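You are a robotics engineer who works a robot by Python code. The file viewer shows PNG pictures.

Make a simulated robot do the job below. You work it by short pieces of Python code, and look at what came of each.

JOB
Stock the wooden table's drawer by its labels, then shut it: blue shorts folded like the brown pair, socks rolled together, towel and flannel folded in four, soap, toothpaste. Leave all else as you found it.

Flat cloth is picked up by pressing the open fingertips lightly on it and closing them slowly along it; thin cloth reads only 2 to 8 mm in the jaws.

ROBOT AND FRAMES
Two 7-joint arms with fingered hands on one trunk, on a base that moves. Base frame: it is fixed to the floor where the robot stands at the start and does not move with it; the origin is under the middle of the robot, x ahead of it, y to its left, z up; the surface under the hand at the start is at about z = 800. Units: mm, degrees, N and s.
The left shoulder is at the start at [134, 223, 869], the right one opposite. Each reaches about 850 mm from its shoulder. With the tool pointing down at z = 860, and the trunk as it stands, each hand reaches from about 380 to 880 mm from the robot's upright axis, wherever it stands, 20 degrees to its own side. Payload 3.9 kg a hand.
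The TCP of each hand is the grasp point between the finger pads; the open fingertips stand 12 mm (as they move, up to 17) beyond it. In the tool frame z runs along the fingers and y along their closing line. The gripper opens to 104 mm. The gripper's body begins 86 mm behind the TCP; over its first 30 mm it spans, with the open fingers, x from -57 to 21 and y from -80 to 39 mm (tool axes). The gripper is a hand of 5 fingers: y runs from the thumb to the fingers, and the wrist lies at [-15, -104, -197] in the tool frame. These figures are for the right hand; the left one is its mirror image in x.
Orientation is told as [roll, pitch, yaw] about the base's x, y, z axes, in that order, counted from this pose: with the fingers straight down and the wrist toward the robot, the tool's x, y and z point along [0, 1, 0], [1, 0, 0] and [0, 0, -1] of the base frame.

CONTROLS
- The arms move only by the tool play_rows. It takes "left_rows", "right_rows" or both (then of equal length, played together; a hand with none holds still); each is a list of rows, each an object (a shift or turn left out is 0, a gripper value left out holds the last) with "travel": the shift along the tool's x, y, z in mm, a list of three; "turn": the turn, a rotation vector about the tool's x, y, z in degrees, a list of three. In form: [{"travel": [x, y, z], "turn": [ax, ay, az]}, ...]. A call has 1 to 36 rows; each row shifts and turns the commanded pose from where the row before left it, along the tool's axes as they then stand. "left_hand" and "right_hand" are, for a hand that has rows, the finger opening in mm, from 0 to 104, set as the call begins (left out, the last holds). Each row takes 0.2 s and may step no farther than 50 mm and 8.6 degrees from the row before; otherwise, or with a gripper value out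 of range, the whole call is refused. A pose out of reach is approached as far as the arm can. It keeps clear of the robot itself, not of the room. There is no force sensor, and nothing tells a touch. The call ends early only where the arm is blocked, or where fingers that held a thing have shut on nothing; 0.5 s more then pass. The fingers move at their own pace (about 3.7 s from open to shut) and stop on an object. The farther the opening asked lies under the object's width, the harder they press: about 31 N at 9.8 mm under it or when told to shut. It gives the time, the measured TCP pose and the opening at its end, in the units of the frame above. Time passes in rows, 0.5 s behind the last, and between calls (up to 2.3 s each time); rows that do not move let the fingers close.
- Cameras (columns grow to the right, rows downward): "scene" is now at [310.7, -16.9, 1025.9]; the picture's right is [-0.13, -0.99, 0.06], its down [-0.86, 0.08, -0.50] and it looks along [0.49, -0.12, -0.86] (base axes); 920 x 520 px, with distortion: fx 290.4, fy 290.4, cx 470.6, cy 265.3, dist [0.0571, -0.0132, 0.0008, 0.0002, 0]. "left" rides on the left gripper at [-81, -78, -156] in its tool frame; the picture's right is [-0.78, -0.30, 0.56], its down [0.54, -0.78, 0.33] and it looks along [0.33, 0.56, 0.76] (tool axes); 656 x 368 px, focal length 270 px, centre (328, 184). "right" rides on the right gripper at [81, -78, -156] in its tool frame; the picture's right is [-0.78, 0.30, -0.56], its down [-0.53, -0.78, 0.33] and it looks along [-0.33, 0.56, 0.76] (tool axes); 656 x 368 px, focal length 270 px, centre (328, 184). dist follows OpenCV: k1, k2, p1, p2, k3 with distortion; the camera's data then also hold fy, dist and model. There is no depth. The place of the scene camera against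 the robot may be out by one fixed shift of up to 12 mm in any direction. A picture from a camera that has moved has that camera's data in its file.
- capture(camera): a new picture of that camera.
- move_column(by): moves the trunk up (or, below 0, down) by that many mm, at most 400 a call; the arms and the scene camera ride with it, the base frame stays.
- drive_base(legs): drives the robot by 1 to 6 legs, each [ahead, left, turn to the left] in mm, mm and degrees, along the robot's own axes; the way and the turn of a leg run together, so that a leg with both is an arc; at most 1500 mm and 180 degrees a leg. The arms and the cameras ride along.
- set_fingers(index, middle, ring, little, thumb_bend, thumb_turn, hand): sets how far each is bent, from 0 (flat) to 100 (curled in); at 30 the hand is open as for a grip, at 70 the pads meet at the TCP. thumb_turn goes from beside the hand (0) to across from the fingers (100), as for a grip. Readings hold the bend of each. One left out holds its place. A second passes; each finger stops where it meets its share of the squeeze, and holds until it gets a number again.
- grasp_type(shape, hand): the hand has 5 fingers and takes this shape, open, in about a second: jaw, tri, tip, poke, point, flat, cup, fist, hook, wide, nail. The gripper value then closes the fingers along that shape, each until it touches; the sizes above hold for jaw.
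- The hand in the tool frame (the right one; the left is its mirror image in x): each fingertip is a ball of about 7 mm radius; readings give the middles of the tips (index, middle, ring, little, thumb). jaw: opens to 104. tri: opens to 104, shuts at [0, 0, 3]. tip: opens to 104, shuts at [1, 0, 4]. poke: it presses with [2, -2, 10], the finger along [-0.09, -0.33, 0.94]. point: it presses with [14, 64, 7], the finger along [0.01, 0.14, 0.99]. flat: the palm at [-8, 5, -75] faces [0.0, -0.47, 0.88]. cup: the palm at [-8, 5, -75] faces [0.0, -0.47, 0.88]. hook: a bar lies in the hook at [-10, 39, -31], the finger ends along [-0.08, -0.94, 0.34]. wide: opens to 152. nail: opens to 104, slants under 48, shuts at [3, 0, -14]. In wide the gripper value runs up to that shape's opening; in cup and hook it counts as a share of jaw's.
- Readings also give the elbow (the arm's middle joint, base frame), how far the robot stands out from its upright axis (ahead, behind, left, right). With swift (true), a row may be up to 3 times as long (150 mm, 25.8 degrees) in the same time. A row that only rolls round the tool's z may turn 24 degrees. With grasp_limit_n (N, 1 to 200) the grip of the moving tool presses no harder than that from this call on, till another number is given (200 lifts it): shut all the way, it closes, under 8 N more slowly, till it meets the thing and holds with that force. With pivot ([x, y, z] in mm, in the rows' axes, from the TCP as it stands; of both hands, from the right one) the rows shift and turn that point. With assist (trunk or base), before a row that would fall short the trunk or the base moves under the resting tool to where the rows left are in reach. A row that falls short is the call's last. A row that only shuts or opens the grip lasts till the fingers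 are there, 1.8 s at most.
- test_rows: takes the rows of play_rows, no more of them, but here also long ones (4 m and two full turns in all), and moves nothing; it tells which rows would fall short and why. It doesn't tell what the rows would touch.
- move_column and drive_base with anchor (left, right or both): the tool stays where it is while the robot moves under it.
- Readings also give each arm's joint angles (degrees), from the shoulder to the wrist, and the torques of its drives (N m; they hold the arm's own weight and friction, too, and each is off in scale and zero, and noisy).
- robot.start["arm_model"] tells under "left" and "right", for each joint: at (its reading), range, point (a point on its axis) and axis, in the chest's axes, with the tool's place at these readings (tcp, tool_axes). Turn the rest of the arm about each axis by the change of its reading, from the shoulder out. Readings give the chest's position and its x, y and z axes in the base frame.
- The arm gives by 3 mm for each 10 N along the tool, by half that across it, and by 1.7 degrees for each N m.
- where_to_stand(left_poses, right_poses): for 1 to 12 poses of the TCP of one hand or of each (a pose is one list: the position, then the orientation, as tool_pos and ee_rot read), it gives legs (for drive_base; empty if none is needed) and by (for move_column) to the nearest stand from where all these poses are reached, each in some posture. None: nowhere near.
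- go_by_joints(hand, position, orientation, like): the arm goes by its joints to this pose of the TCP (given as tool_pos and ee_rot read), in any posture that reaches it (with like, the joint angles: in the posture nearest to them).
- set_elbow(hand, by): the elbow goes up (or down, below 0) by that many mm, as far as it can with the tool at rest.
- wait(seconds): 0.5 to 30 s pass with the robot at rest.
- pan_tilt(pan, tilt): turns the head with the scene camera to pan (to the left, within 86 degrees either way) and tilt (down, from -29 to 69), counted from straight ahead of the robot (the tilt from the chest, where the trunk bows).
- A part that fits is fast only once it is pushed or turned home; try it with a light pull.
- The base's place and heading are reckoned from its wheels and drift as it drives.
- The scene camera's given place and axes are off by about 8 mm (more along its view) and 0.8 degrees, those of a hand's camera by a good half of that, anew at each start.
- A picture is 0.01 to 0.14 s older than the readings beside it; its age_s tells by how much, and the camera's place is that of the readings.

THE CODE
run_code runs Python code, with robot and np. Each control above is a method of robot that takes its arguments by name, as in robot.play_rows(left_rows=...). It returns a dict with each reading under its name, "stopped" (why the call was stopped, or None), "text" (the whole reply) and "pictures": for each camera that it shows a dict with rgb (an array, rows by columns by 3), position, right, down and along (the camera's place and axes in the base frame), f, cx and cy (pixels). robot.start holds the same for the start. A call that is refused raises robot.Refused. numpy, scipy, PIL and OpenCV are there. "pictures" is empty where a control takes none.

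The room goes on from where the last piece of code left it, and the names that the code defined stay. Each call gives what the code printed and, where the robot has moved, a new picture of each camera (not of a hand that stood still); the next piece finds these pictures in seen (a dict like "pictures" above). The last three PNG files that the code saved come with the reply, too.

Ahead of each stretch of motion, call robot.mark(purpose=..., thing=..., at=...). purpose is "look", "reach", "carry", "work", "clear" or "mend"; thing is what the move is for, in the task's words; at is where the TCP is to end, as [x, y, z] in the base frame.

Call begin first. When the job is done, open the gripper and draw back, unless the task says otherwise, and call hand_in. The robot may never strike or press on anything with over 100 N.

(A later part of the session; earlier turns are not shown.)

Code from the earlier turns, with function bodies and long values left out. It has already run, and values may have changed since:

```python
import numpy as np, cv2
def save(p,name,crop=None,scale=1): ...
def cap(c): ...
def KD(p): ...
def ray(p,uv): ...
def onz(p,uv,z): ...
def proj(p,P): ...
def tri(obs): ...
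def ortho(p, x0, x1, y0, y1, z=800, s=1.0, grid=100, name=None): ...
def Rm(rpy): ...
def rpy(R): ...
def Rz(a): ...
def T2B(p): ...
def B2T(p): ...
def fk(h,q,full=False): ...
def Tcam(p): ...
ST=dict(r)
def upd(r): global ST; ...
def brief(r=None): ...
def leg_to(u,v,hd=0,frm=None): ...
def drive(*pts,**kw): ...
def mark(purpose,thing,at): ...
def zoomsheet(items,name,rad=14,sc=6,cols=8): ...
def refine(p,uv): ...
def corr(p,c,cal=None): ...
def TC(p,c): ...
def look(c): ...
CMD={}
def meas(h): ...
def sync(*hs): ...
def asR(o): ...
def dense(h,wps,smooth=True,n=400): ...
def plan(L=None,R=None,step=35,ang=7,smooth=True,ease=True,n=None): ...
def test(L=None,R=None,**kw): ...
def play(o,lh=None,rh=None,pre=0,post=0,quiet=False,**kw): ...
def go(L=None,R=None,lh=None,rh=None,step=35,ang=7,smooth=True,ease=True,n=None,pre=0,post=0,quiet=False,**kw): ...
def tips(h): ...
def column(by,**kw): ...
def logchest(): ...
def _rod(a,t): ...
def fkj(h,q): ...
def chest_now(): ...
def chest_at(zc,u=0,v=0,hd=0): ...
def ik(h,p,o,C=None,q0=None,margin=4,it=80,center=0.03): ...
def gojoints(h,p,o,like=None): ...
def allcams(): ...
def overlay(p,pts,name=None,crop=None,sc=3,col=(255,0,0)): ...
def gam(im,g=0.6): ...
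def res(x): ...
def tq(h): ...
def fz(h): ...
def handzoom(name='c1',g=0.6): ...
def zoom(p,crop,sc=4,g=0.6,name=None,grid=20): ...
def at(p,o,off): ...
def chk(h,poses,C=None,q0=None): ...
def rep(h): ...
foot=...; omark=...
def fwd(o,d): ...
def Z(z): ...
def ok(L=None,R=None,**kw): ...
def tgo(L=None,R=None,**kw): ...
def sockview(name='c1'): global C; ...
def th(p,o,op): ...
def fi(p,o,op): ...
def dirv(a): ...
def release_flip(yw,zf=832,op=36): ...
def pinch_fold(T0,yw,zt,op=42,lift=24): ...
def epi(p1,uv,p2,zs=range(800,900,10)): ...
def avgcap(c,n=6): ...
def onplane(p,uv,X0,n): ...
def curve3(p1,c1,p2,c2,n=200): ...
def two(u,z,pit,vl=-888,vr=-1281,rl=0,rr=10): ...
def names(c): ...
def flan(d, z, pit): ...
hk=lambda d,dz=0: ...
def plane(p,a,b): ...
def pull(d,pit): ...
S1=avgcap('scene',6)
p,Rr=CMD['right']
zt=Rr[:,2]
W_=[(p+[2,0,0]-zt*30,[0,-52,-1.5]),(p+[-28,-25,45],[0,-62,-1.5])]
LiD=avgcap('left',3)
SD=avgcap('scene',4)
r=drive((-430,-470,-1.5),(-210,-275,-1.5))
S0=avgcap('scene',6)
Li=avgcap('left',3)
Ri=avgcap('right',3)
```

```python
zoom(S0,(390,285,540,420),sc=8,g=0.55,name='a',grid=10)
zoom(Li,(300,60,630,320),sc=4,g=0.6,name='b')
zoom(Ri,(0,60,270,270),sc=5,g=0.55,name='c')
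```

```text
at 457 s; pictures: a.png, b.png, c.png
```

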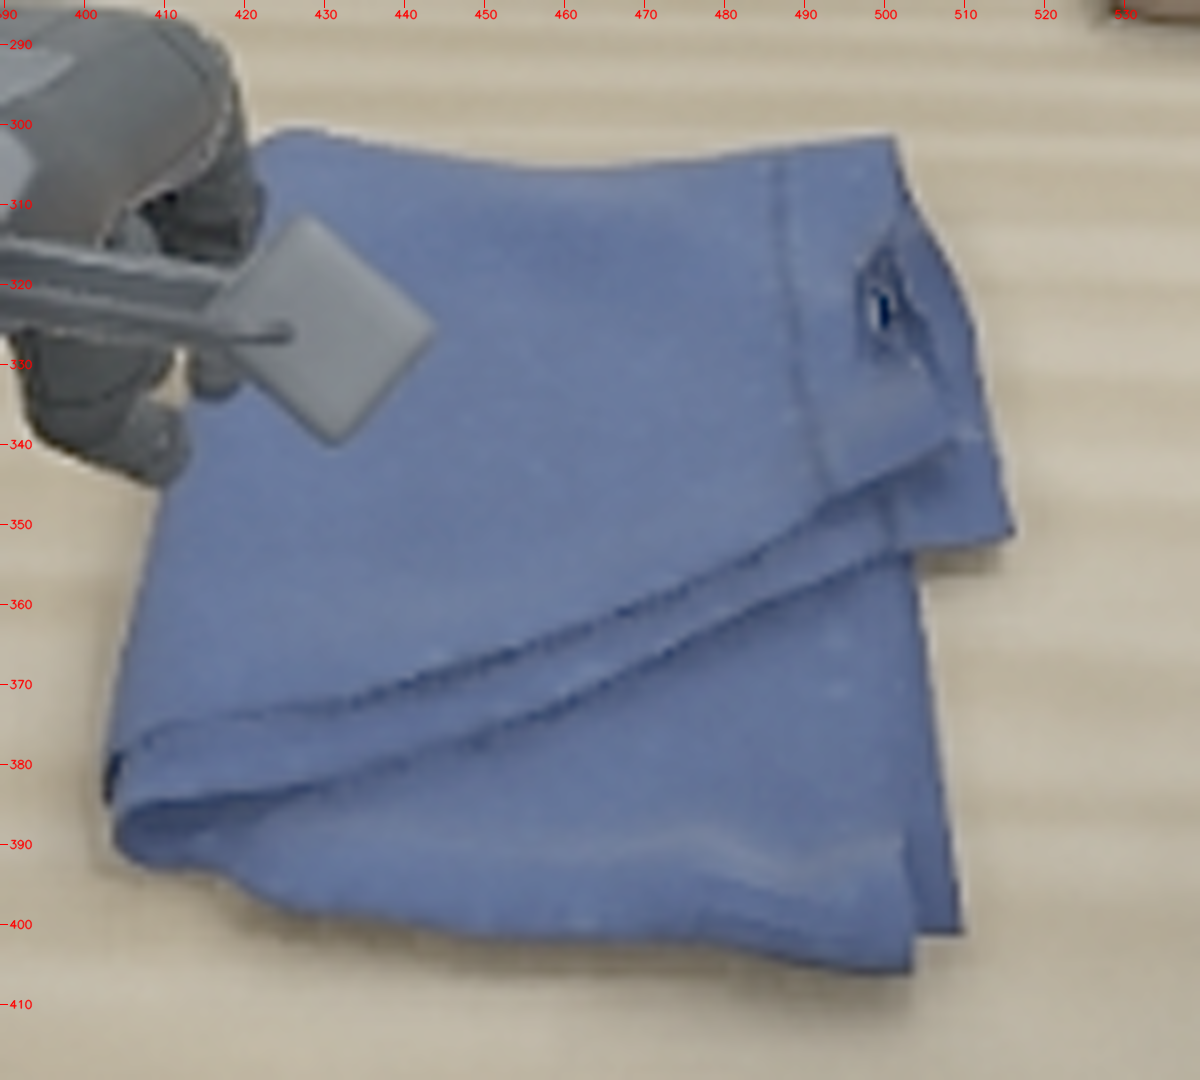

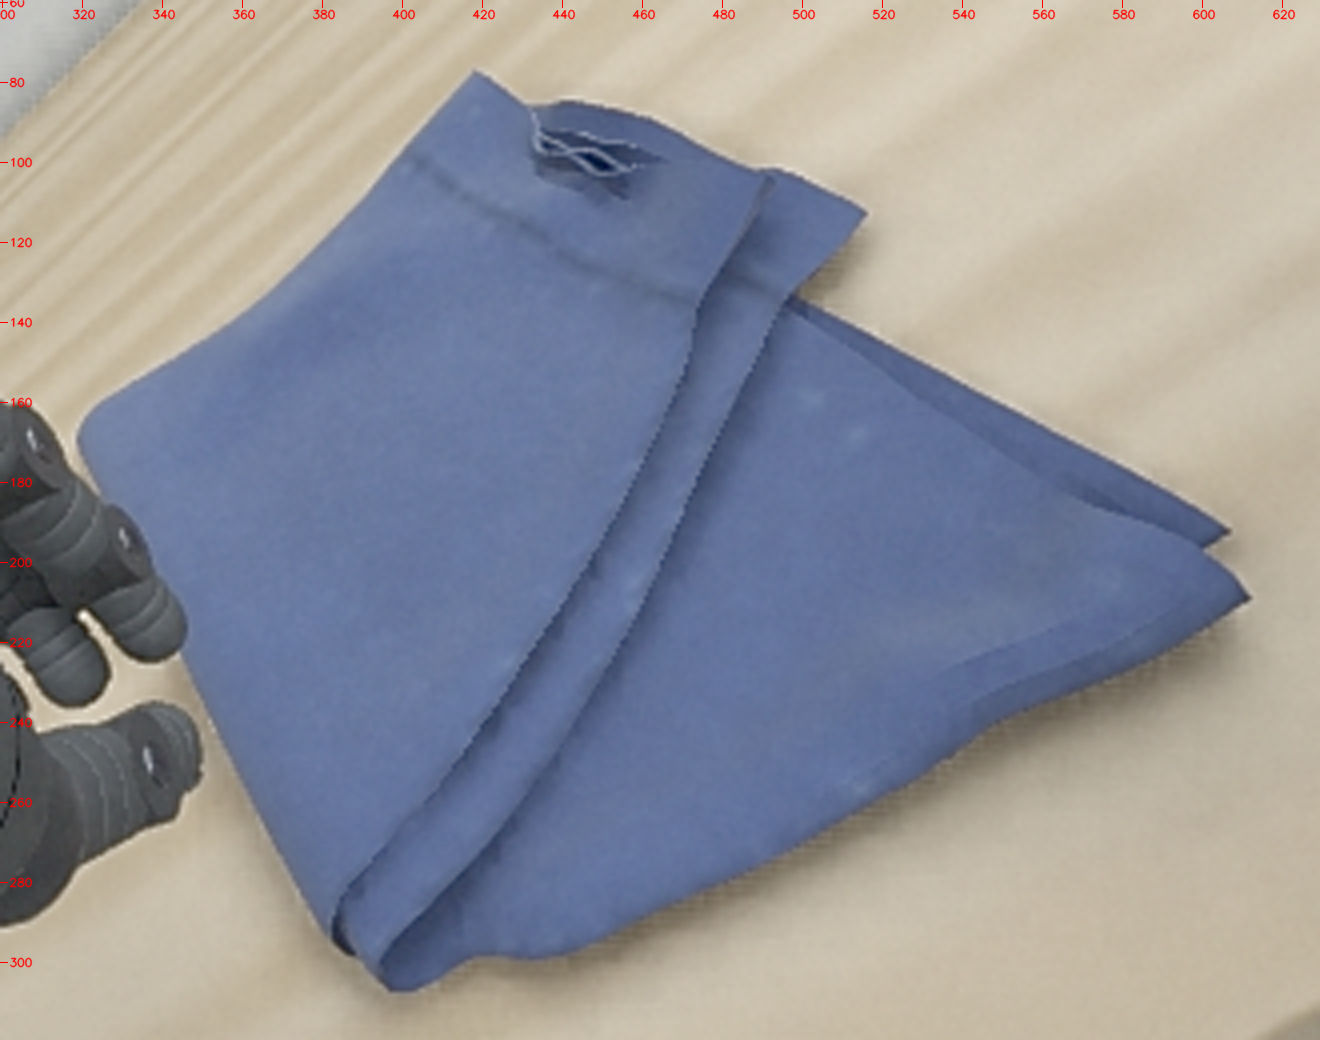

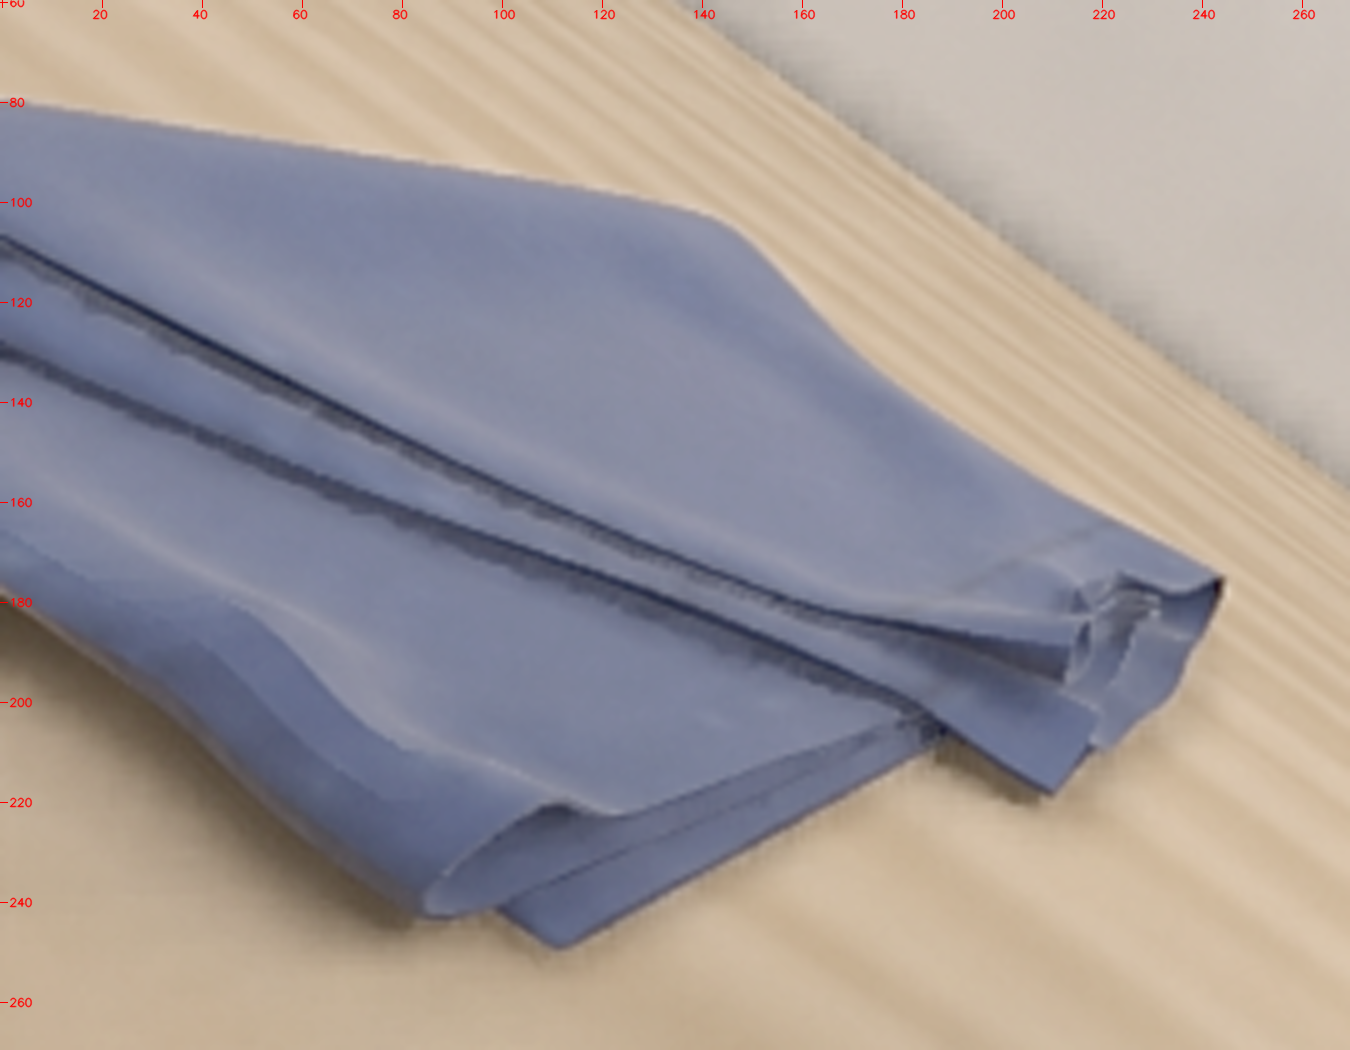

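```python
pts={'waist far':[(S0,(501,301.7)),(Li,(418,77.5)),(Ri,(244,175))],'waist near':[(S0,(516.3,351.3)),(Li,(516,113)),(Ri,(210,218.5))],
'hem up':[(S0,(503.5,406)),(Li,(612,209)),(Ri,(84,242))],'hem low':[(S0,(509.8,401)),(Li,(607,192.5)),(Ri,(112,249))],
'fold near':[(S0,(403.6,388)),(Li,(394,302))],'fold near2':[(S0,(402.6,381)),(Li,(382.5,292))],'fold far':[(S0,(424,301.2)),(Li,(321,163)),(Ri,(143,103))]}
for k,v in pts.items(): print(k,tri(v))
# drawer geometry from the two views taken before the drive
zoom(LiD,(300,0,656,368),sc=3,g=0.7,name='b');zoom(SD,(340,320,860,520),sc=3,g=0.7,name='c')
```

```text
waist far (array([ 621.4, -401. ,  827.5]), [1.8, 1.8, 1.2])
waist near (array([ 450.2, -417.1,  807.1]), [2.7, 1.7, 2.0])
hem up (array([ 308.2, -368. ,  810.8]), [2.8, 1.6, 2.1])
hem low (array([ 322.8, -382.1,  804.6]), [2.5, 1.1, 1.6])
fold near (array([ 354.7, -167.2,  814.8]), [1.7, 1.7])
fold near2 (array([ 370.8, -162.1,  816.1]), [1.3, 1.3])
fold far (array([ 634.5, -179.8,  826.3]), [2.4, 2.9, 0.8])
at 457 s; pictures: b.png, c.png
```

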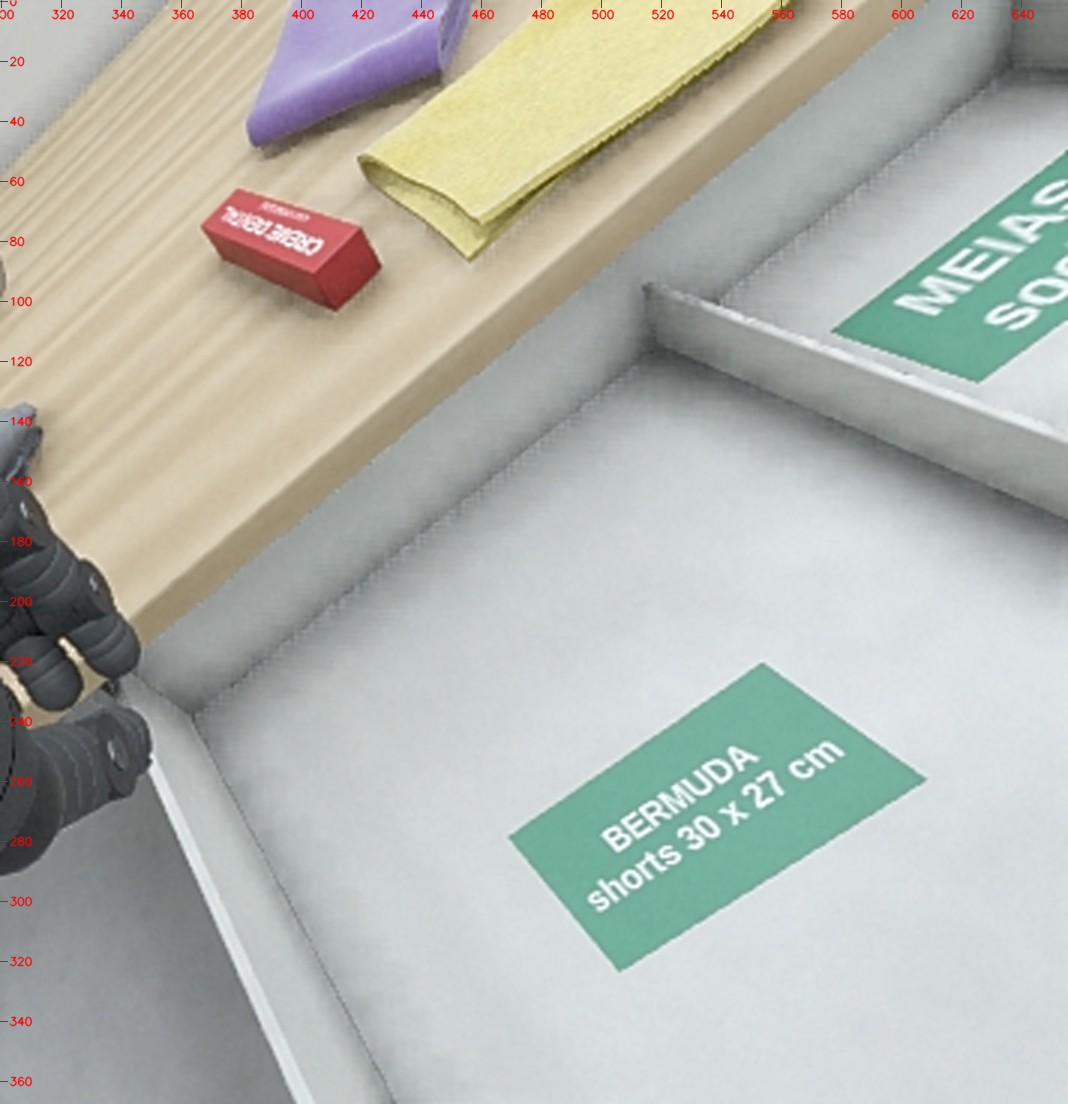

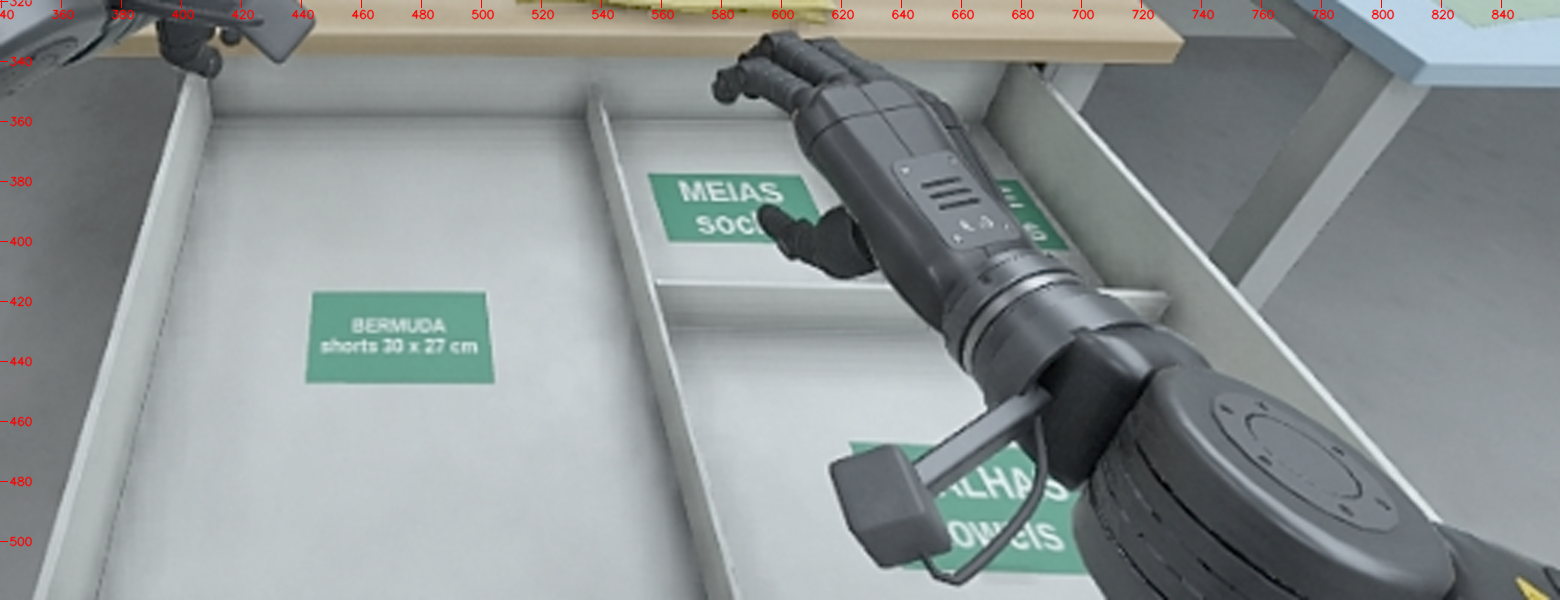

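```python
for a,b in [((443.5,416.8),(469.5,278.3)),((501,416.8),(553.7,220.5)),((504,447),(608,259.3)),((441,447),(506,323)),((410,358.5),(363.5,237.5)),((536,348),(516,95)),((555.5,377),(576.5,109.5))]:
    print(a,tri([(SD,a),(LiD,b)]))
print('left wall top',tri([(SD,(402,342)),(LiD,(342,232))]))
for (zc,bu,bv,hd) in [(1115,-208,-293,-1.5),(1115,-120,-150,-15),(1115,-80,-50,-25),(1115,-60,0,-30)]:
    print(zc,bu,bv,hd);Cc=chest_at(zc,bu,bv,hd)
    chk('left',[((585,-185,815),[0,-15,-100]),((585,-200,1090),[0,0,-100])],Cc)
    chk('right',[((400,-178,815),[0,-15,-80]),((400,-195,1090),[0,0,-80])],Cc)
```

```text
(443.5, 416.8) (array([  90.6, -791.7,  669.6]), [1.0, 1.0])
(501, 416.8) (array([  88.3, -928.4,  666.5]), [0.6, 0.6])
(504, 447) (array([  21.3, -927. ,  664.1]), [0.6, 0.6])
(441, 447) (array([  25.3, -789.4,  664.3]), [0.5, 0.5])
(410, 358.5) (array([ 283.7, -680.7,  655.9]), [2.3, 2.3])
(536, 348) (array([  251.4, -1044.5,   722.2]), [0.5, 0.5])
(555.5, 377) (array([  201.8, -1093. ,   661.6]), [1.4, 1.4])
left wall top (array([ 245. , -676.9,  756.5]), [5.4, 5.4])
1115 -208 -293 -1.5
   l [ 585 -185  815] [0, -15, -100] err 129.3 [  86.    2.  -42.    6.   94.  -67. -112.] elb [ 163.  -83. 1074.] wr [ 464.  -91. 1035.]
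   l [ 585 -200 1090] [0, 0, -100] err 104.4 [105.   4. -47.  11.  84. -80. -87.] elb [ 159.  -71. 1178.] wr [ 452.  -86. 1254.]
   r [ 400 -178  815] [0, -15, -80] err 84.8 [  82.  -19.  -90.   44.   42. -102.  134.] elb [ 124. -398. 1043.] wr [ 281. -141. 1008.]
   r [ 400 -195 1090] [0, 0, -80] err 61.7 [ 116.  -19.  -90.   36.   75. -109.  123.] elb [ 113. -398. 1217.] wr [ 298. -167. 1283.]
1115 -120 -150 -15
   l [ 585 -185  815] [0, -15, -100] err 23.6 [ 81.   9. -40.   7.  93. -78. -97.] elb [ 294.    9. 1045.] wr [588. -34. 984.]
   l [ 585 -200 1090] [0, 0, -100] err 32.1 [108.   4. -45.   9.  82. -93. -75.] elb [ 285.  -15. 1196.] wr [ 568.  -85. 1279.]
   r [ 400 -178  815] [0, -15, -80] err 33.5 [  85.  -19. -100.   58.   52. -111.  138.] elb [ 181. -331. 1052.] wr [331. -74. 994.]
   r [ 400 -195 1090] [0, 0, -80] err 9.2 [ 127.  -19. -106.   48.   99. -111.  122.] elb [ 146. -321. 1266.] wr [ 357. -105. 1288.]
1115 -80 -50 -25
   l [ 585 -185  815] [0, -15, -100] err 0.0 [ 71.  19. -43.  33.  96. -75. -78.] elb [356.  97. 995.] wr [626. -38. 978.]
   l [ 585 -200 1090] [0, 0, -100] err 4.8 [109.   5. -49.   7.  85. -95. -67.] elb [ 342.   15. 1202.] wr [ 611.  -96. 1286.]
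   r [ 400 -178  815] [0, -15, -80] err 45.1 [  40.  -19.  -55.   77.  -36. -111.   89.] elb [  81. -235.  869.] wr [314. -66. 963.]
   r [ 400 -195 1090] [0, 0, -80] err 132.1 [  60.  -19.  -37.   98.  -26. -111.   68.] elb [ 146. -270.  947.] wr [ 284. -150. 1189.]
1115 -60 0 -30
   l [ 585 -185  815] [0, -15, -100] err 0.0 [ 66.  25. -44.  46.  96. -69. -68.] elb [384. 145. 976.] wr [626. -38. 978.]
   l [ 585 -200 1090] [0, 0, -100] err 0.0 [105.  13. -54.  26.  90. -93. -53.] elb [ 389.   64. 1175.] wr [ 618. -100. 1287.]
   r [ 400 -178  815] [0, -15, -80] err 31.9 [  38.  -19.  -53.   80.  -40. -111.   84.] elb [  77. -195.  863.] wr [324. -53. 966.]
   r [ 400 -195 1090] [0, 0, -80] err 124.1 [  58.  -19.  -36.  100.  -28. -111.   62.] elb [ 142. -237.  941.] wr [ 284. -137. 1189.]
at 457 s; pictures: none, as the robot has not moved
```

```python
oL=[0,-8,-93];oR=[0,8,87]
Cc=chest_at(1115,15,-185,-1.5)
chk('left',[((580,-190,815),oL),((580,-230,1085),[0,0,-93])],Cc)
chk('right',[((415,-182,815),oR),((415,-222,1085),[0,0,87])],Cc)
mark('reach','blue shorts',(580,-190,815))
r=drive((15,-180,-1.5));print(r['stopped']);sync()
r=upd(robot.pan_tilt(pan=0,tilt=44));sync()
print(CMD['left'][0],CMD['right'][0])
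r=tgo(L=[((578,-130,930),[0,-12,-55]),((580,-188,872),oL)],R=[((450,-300,925),[0,-20,50]),((415,-182,872),oR)],lh=50,rh=50,step=35,ang=8)
S0=avgcap('scene',4);Li=avgcap('left',3);Ri=avgcap('right',3)
F=np.vstack([foot('left'),foot('right')]);bx=(320,680,-300,-100)
save(np.hstack([omark(p_,bx,F,z=814,s=2.5,g=0.55) for p_ in (S0,Li,Ri)]),'a')
```

```text
l [ 580 -190  815] [0, -8, -93] err 0.0 [ 68.  17. -58.  62.  94. -72. -60.] elb [351. 108. 974.] wr [602. -60. 996.]
   l [ 580 -230 1085] [0, 0, -93] err 0.0 [101.   6. -61.  49. 101. -90. -44.] elb [ 386.   45. 1154.] wr [ 600. -126. 1282.]
   r [ 415 -182  815] [0, 8, 87] err 0.0 [ 77.  27. -84. 105.  80. -63. -13.] elb [ 332. -547. 1021.] wr [ 426. -259. 1025.]
   r [ 415 -222 1085] [0, 0, 87] err 0.1 [ 99.  33. -63. 104. 110. -81. -12.] elb [ 328. -577. 1141.] wr [ 424. -327. 1282.]
None
[571.5 -89.5 965.3] [ 519.8 -400.   924.1]
left err [-0.8 -0.   0.1]
right err [-0.5 -0.4  0.2]
t=463.7 stopped=None base(T)=[  18.6 -186.1] hd=-1.5 chest=[  17.4 -180.3 1114.3] trunk=[-230.0, 161.0] out=[630.0, 400.0, 380.0, 420.0]
 left p=[ 579.2 -188.   872.1] o=[ -0.   -8.  -92.9] open=48.3 elbow=[357.3 114.6 991. ] q=[ 71.  17. -54.  66.  92. -77. -54.]
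 right p=[ 414.5 -182.4  872.2] o=[ 0.   8.1 86.9] open=50.6 elbow=[ 336.9 -547.4 1051. ] q=[ 83.  28. -80. 108.  86. -68. -10.]
at 464 s; pictures: scene, right, left, a.png
```

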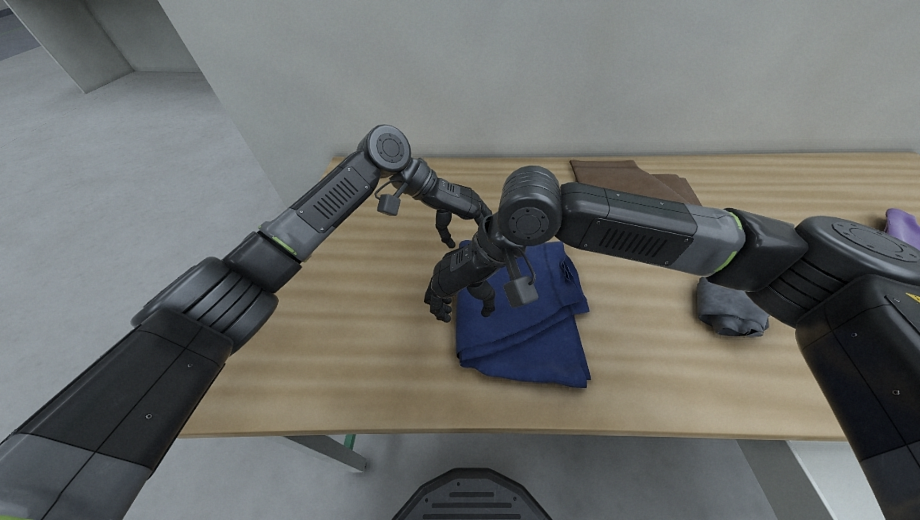

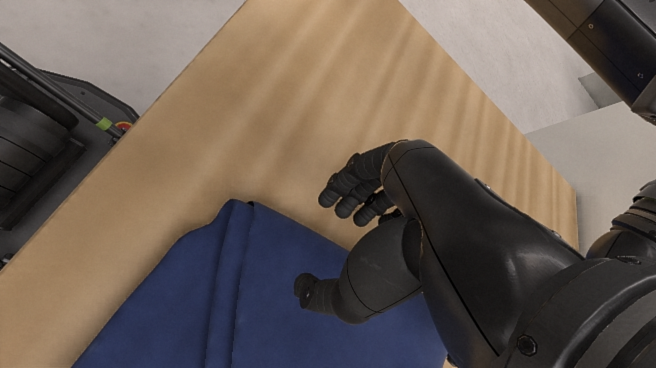

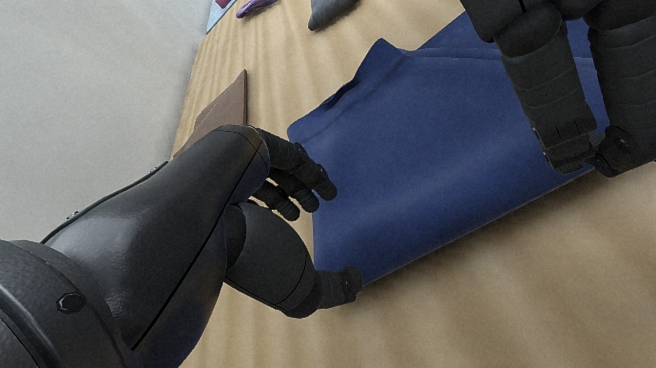

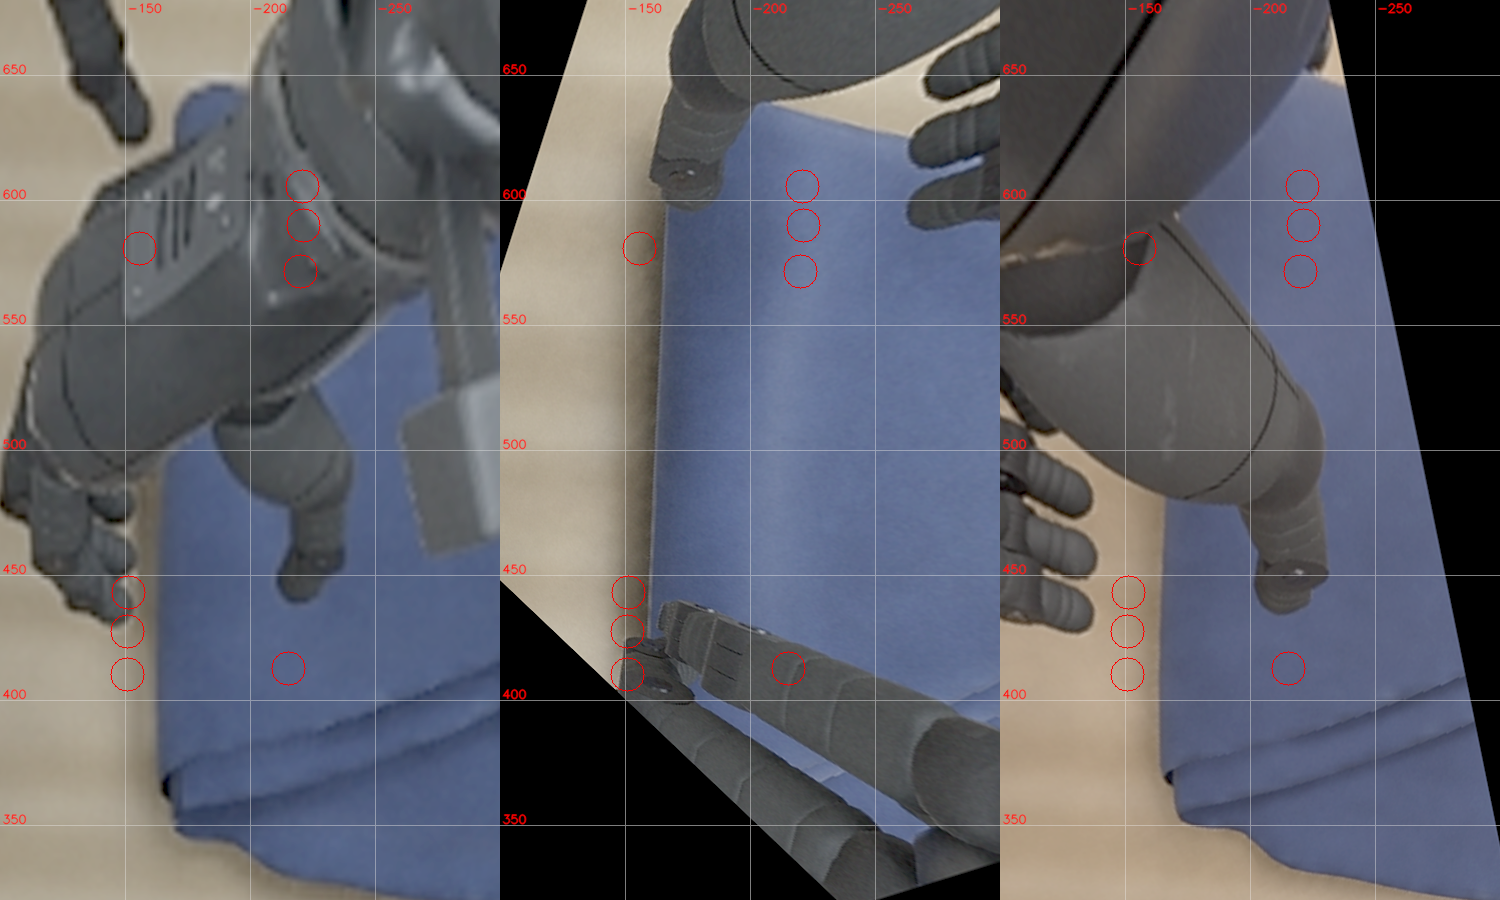

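```python
pL=np.array([580,-188,814.3]);pR=np.array([416,-182,814.])
r=tgo(L=[(pL+Z(22),oL),(pL,oL)],R=[(pR+Z(22),oR),(pR,oR)],step=15,quiet=True);rep('left');rep('right')
mark('carry','blue shorts',(170,-760,690))
oL2=[0,-14,-93];oR2=[0,14,87]
r=tgo(L=[(pL+dirv(-93)*19+Z(0.3),oL2)],R=[(pR+dirv(-93)*19+Z(0.3),oR2)],lh=0,rh=0,n=9,ease=False,post=2,quiet=True);rep('left');rep('right')
r=tgo(L=[((579,-212,845),[0,-10,-93]),((578,-224,885),[0,-5,-93])],R=[((415,-206,845),[0,10,87]),((414,-218,885),[0,5,87])],step=18,quiet=True)
S0=avgcap('scene',4);Li=avgcap('left',3);Ri=avgcap('right',3)
zoom(S0,(420,200,640,400),sc=5,g=0.5,name='b');save(gam(np.vstack([Li['rgb'],Ri['rgb']]),0.5),'c',scale=1.8);print(ST['left_opening'],ST['right_opening'])
```

```text
left cmd [ 580.  -188.   814.3] err [-0.3  0.9  2.5] open 48.6 tq [16.6 -2.4  3.   3.9]
[[ 571.8 -219.3  817. ]
 [ 590.2 -220.4  817.5]
 [ 605.8 -220.1  820.6]
 [ 581.2 -154.9  809.1]]
right cmd [ 416. -182.  814.] err [-0.3  1.   2.5] open 50.6 tq [16.1  0.6  5.8  1.1]
[[ 411.4 -149.6  808.6]
 [ 428.6 -149.7  808.6]
 [ 444.2 -149.9  811.4]
 [ 413.7 -213.9  817.9]]
left cmd [ 579.  -207.   814.6] err [-1.3  0.2  4.6] open 3.2 tq [15.2 -0.6  2.2  2.5]
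[[ 572.3 -212.2  816.6]
 [ 588.6 -209.2  815.5]
 [ 604.2 -209.1  819.9]
 [ 575.3 -192.9  814.1]]
right cmd [ 415.  -201.   814.3] err [0.9 0.5 2.9] open 0.0 tq [15.6 -0.4  4.9  1.7]
[[ 409.6 -201.2  814.8]
 [ 426.7 -199.8  813.8]
 [ 442.8 -201.3  816.9]
 [ 415.9 -221.4  819.9]]
0.0 0.0
at 470 s; pictures: scene, right, left, b.png, c.png
```

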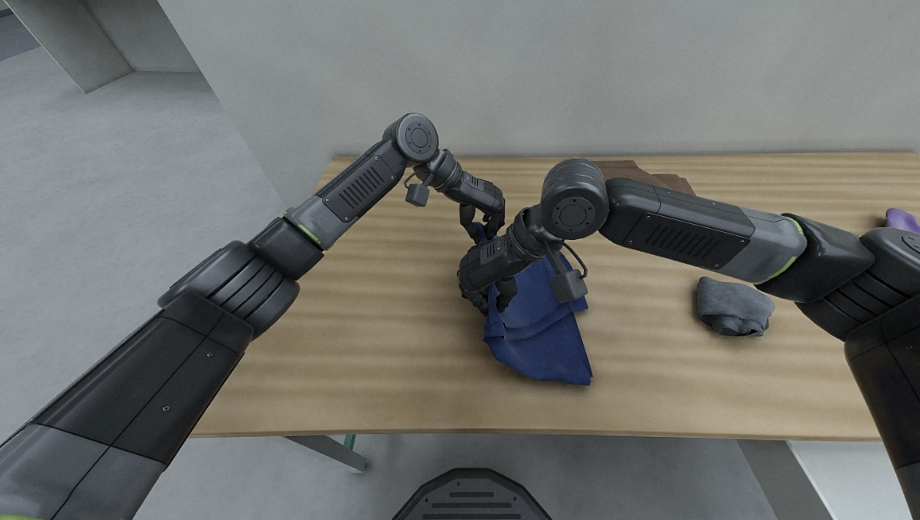

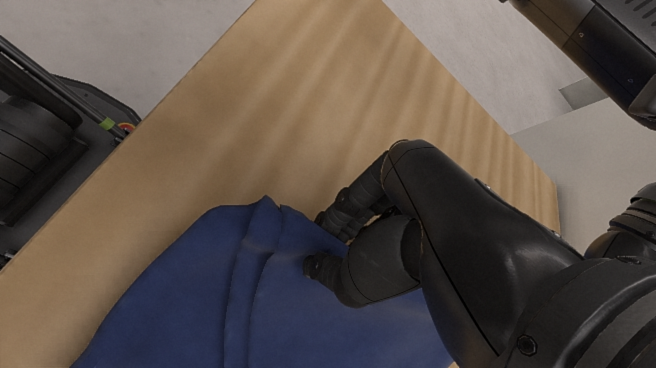

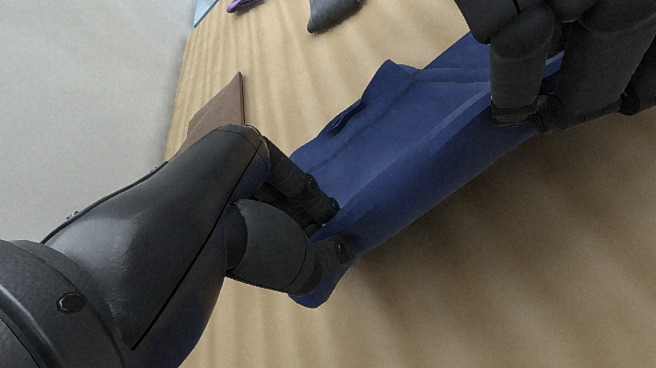

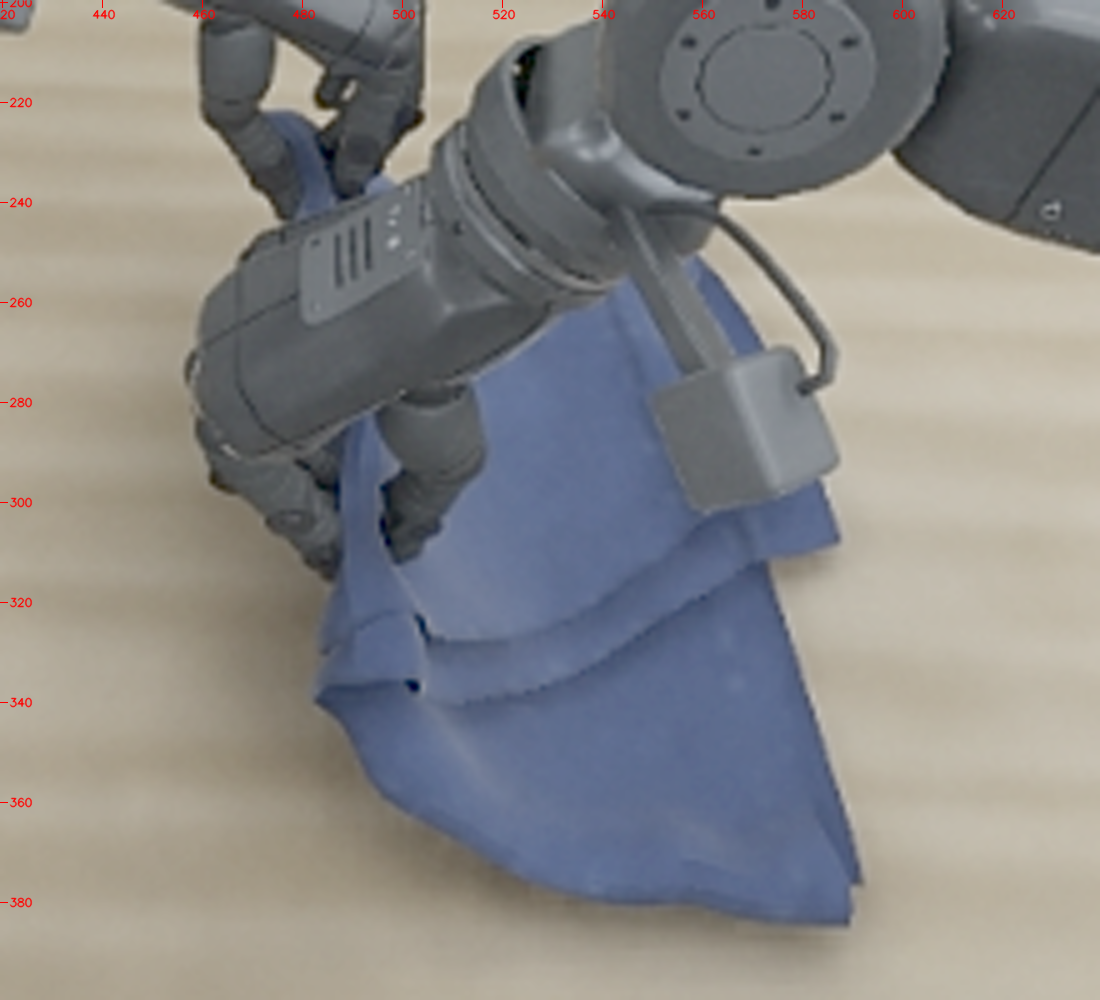

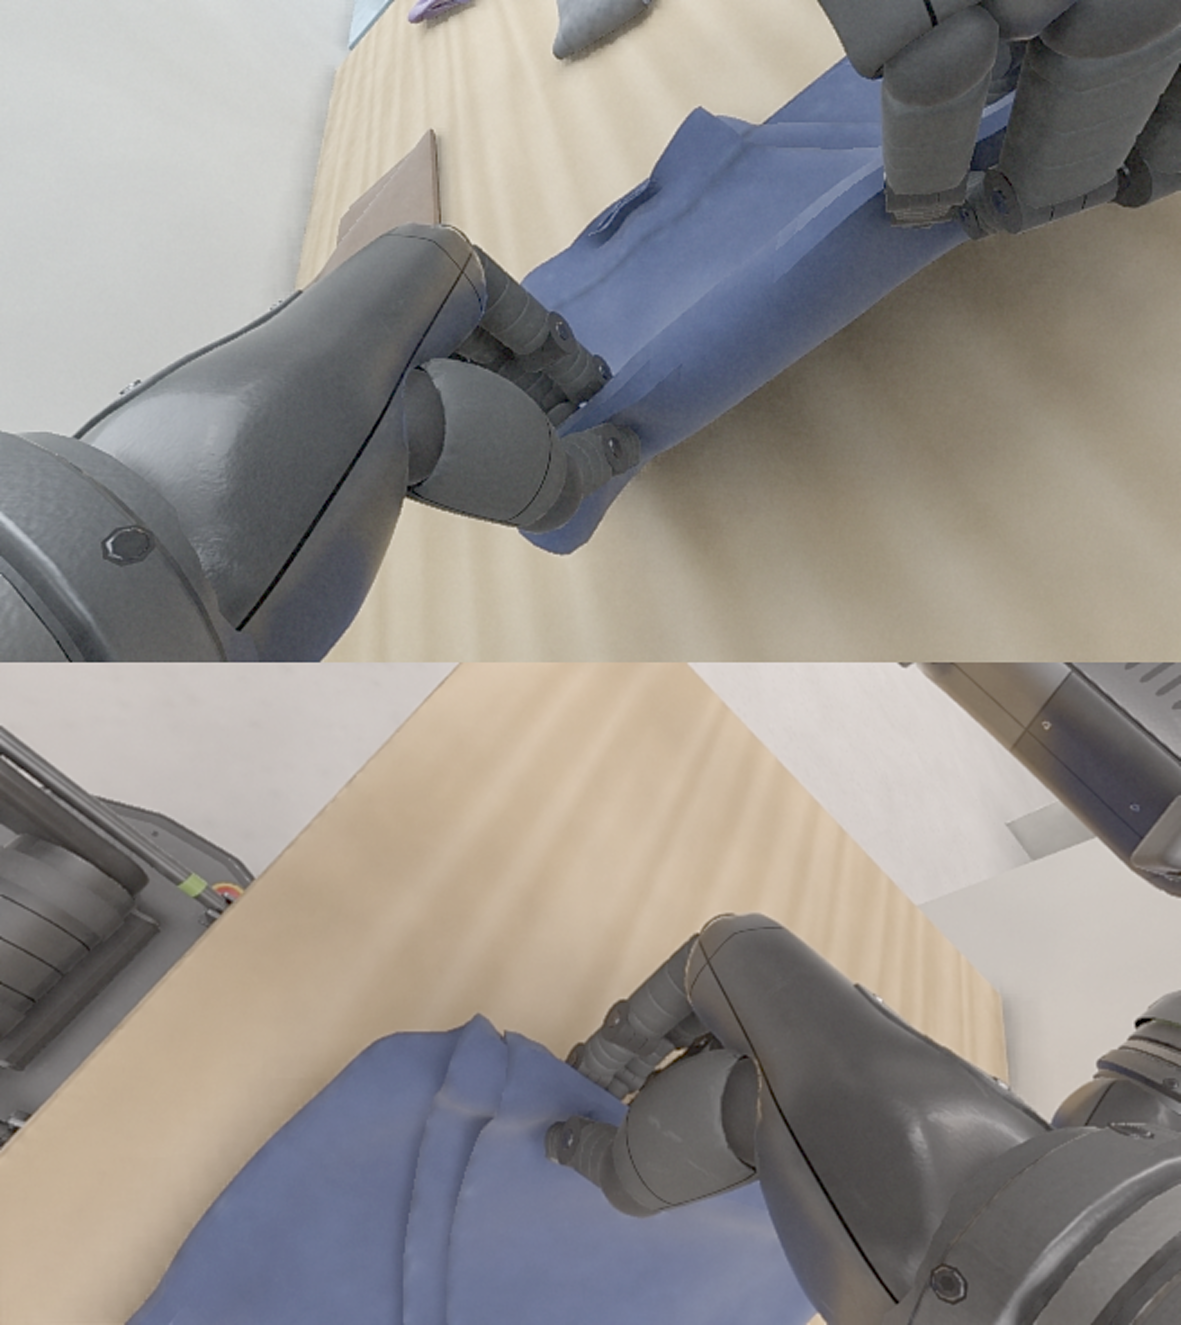

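```python
oL=[0,-3,-92];oR=[0,3,88]
WL=[((570,-250,950),oL),((552,-285,1020),oL),((530,-300,1080),oL)]
WR=[((405,-245,950),oR),((387,-280,1020),oR),((365,-296,1080),oR)]
r=tgo(L=WL,R=WR,step=25)
S0=avgcap('scene',4);Li=avgcap('left',3);Ri=avgcap('right',3)
save(gam(np.vstack([Li['rgb'],Ri['rgb']]),0.5),'c',scale=1.8);save(gam(S0['rgb'],0.6),'b',scale=1.6)
```

```text
left err [-0.2 -0.5 -0.8]
right err [ 1.  -1.  -0.1]
t=472.7 stopped=None base(T)=[  18.6 -186.1] hd=-1.5 chest=[  17.3 -181.7 1115. ] trunk=[-230.0, 161.0] out=[580.0, 400.0, 290.0, 530.0]
 left p=[ 529.8 -300.5 1079.2] o=[  0.1  -3.1 -92. ] open=0.0 elbow=[ 388.9   24.6 1119. ] q=[ 95.   2. -53.  63.  92. -87. -29.]
 right p=[ 366.  -297.  1079.9] o=[-0.2  3.2 88.1] open=0.0 elbow=[ 275.6 -638.4 1143. ] q=[101.  47. -62. 116. 117. -84. -14.]
at 476 s; pictures: scene, right, left, c.png, b.png
```

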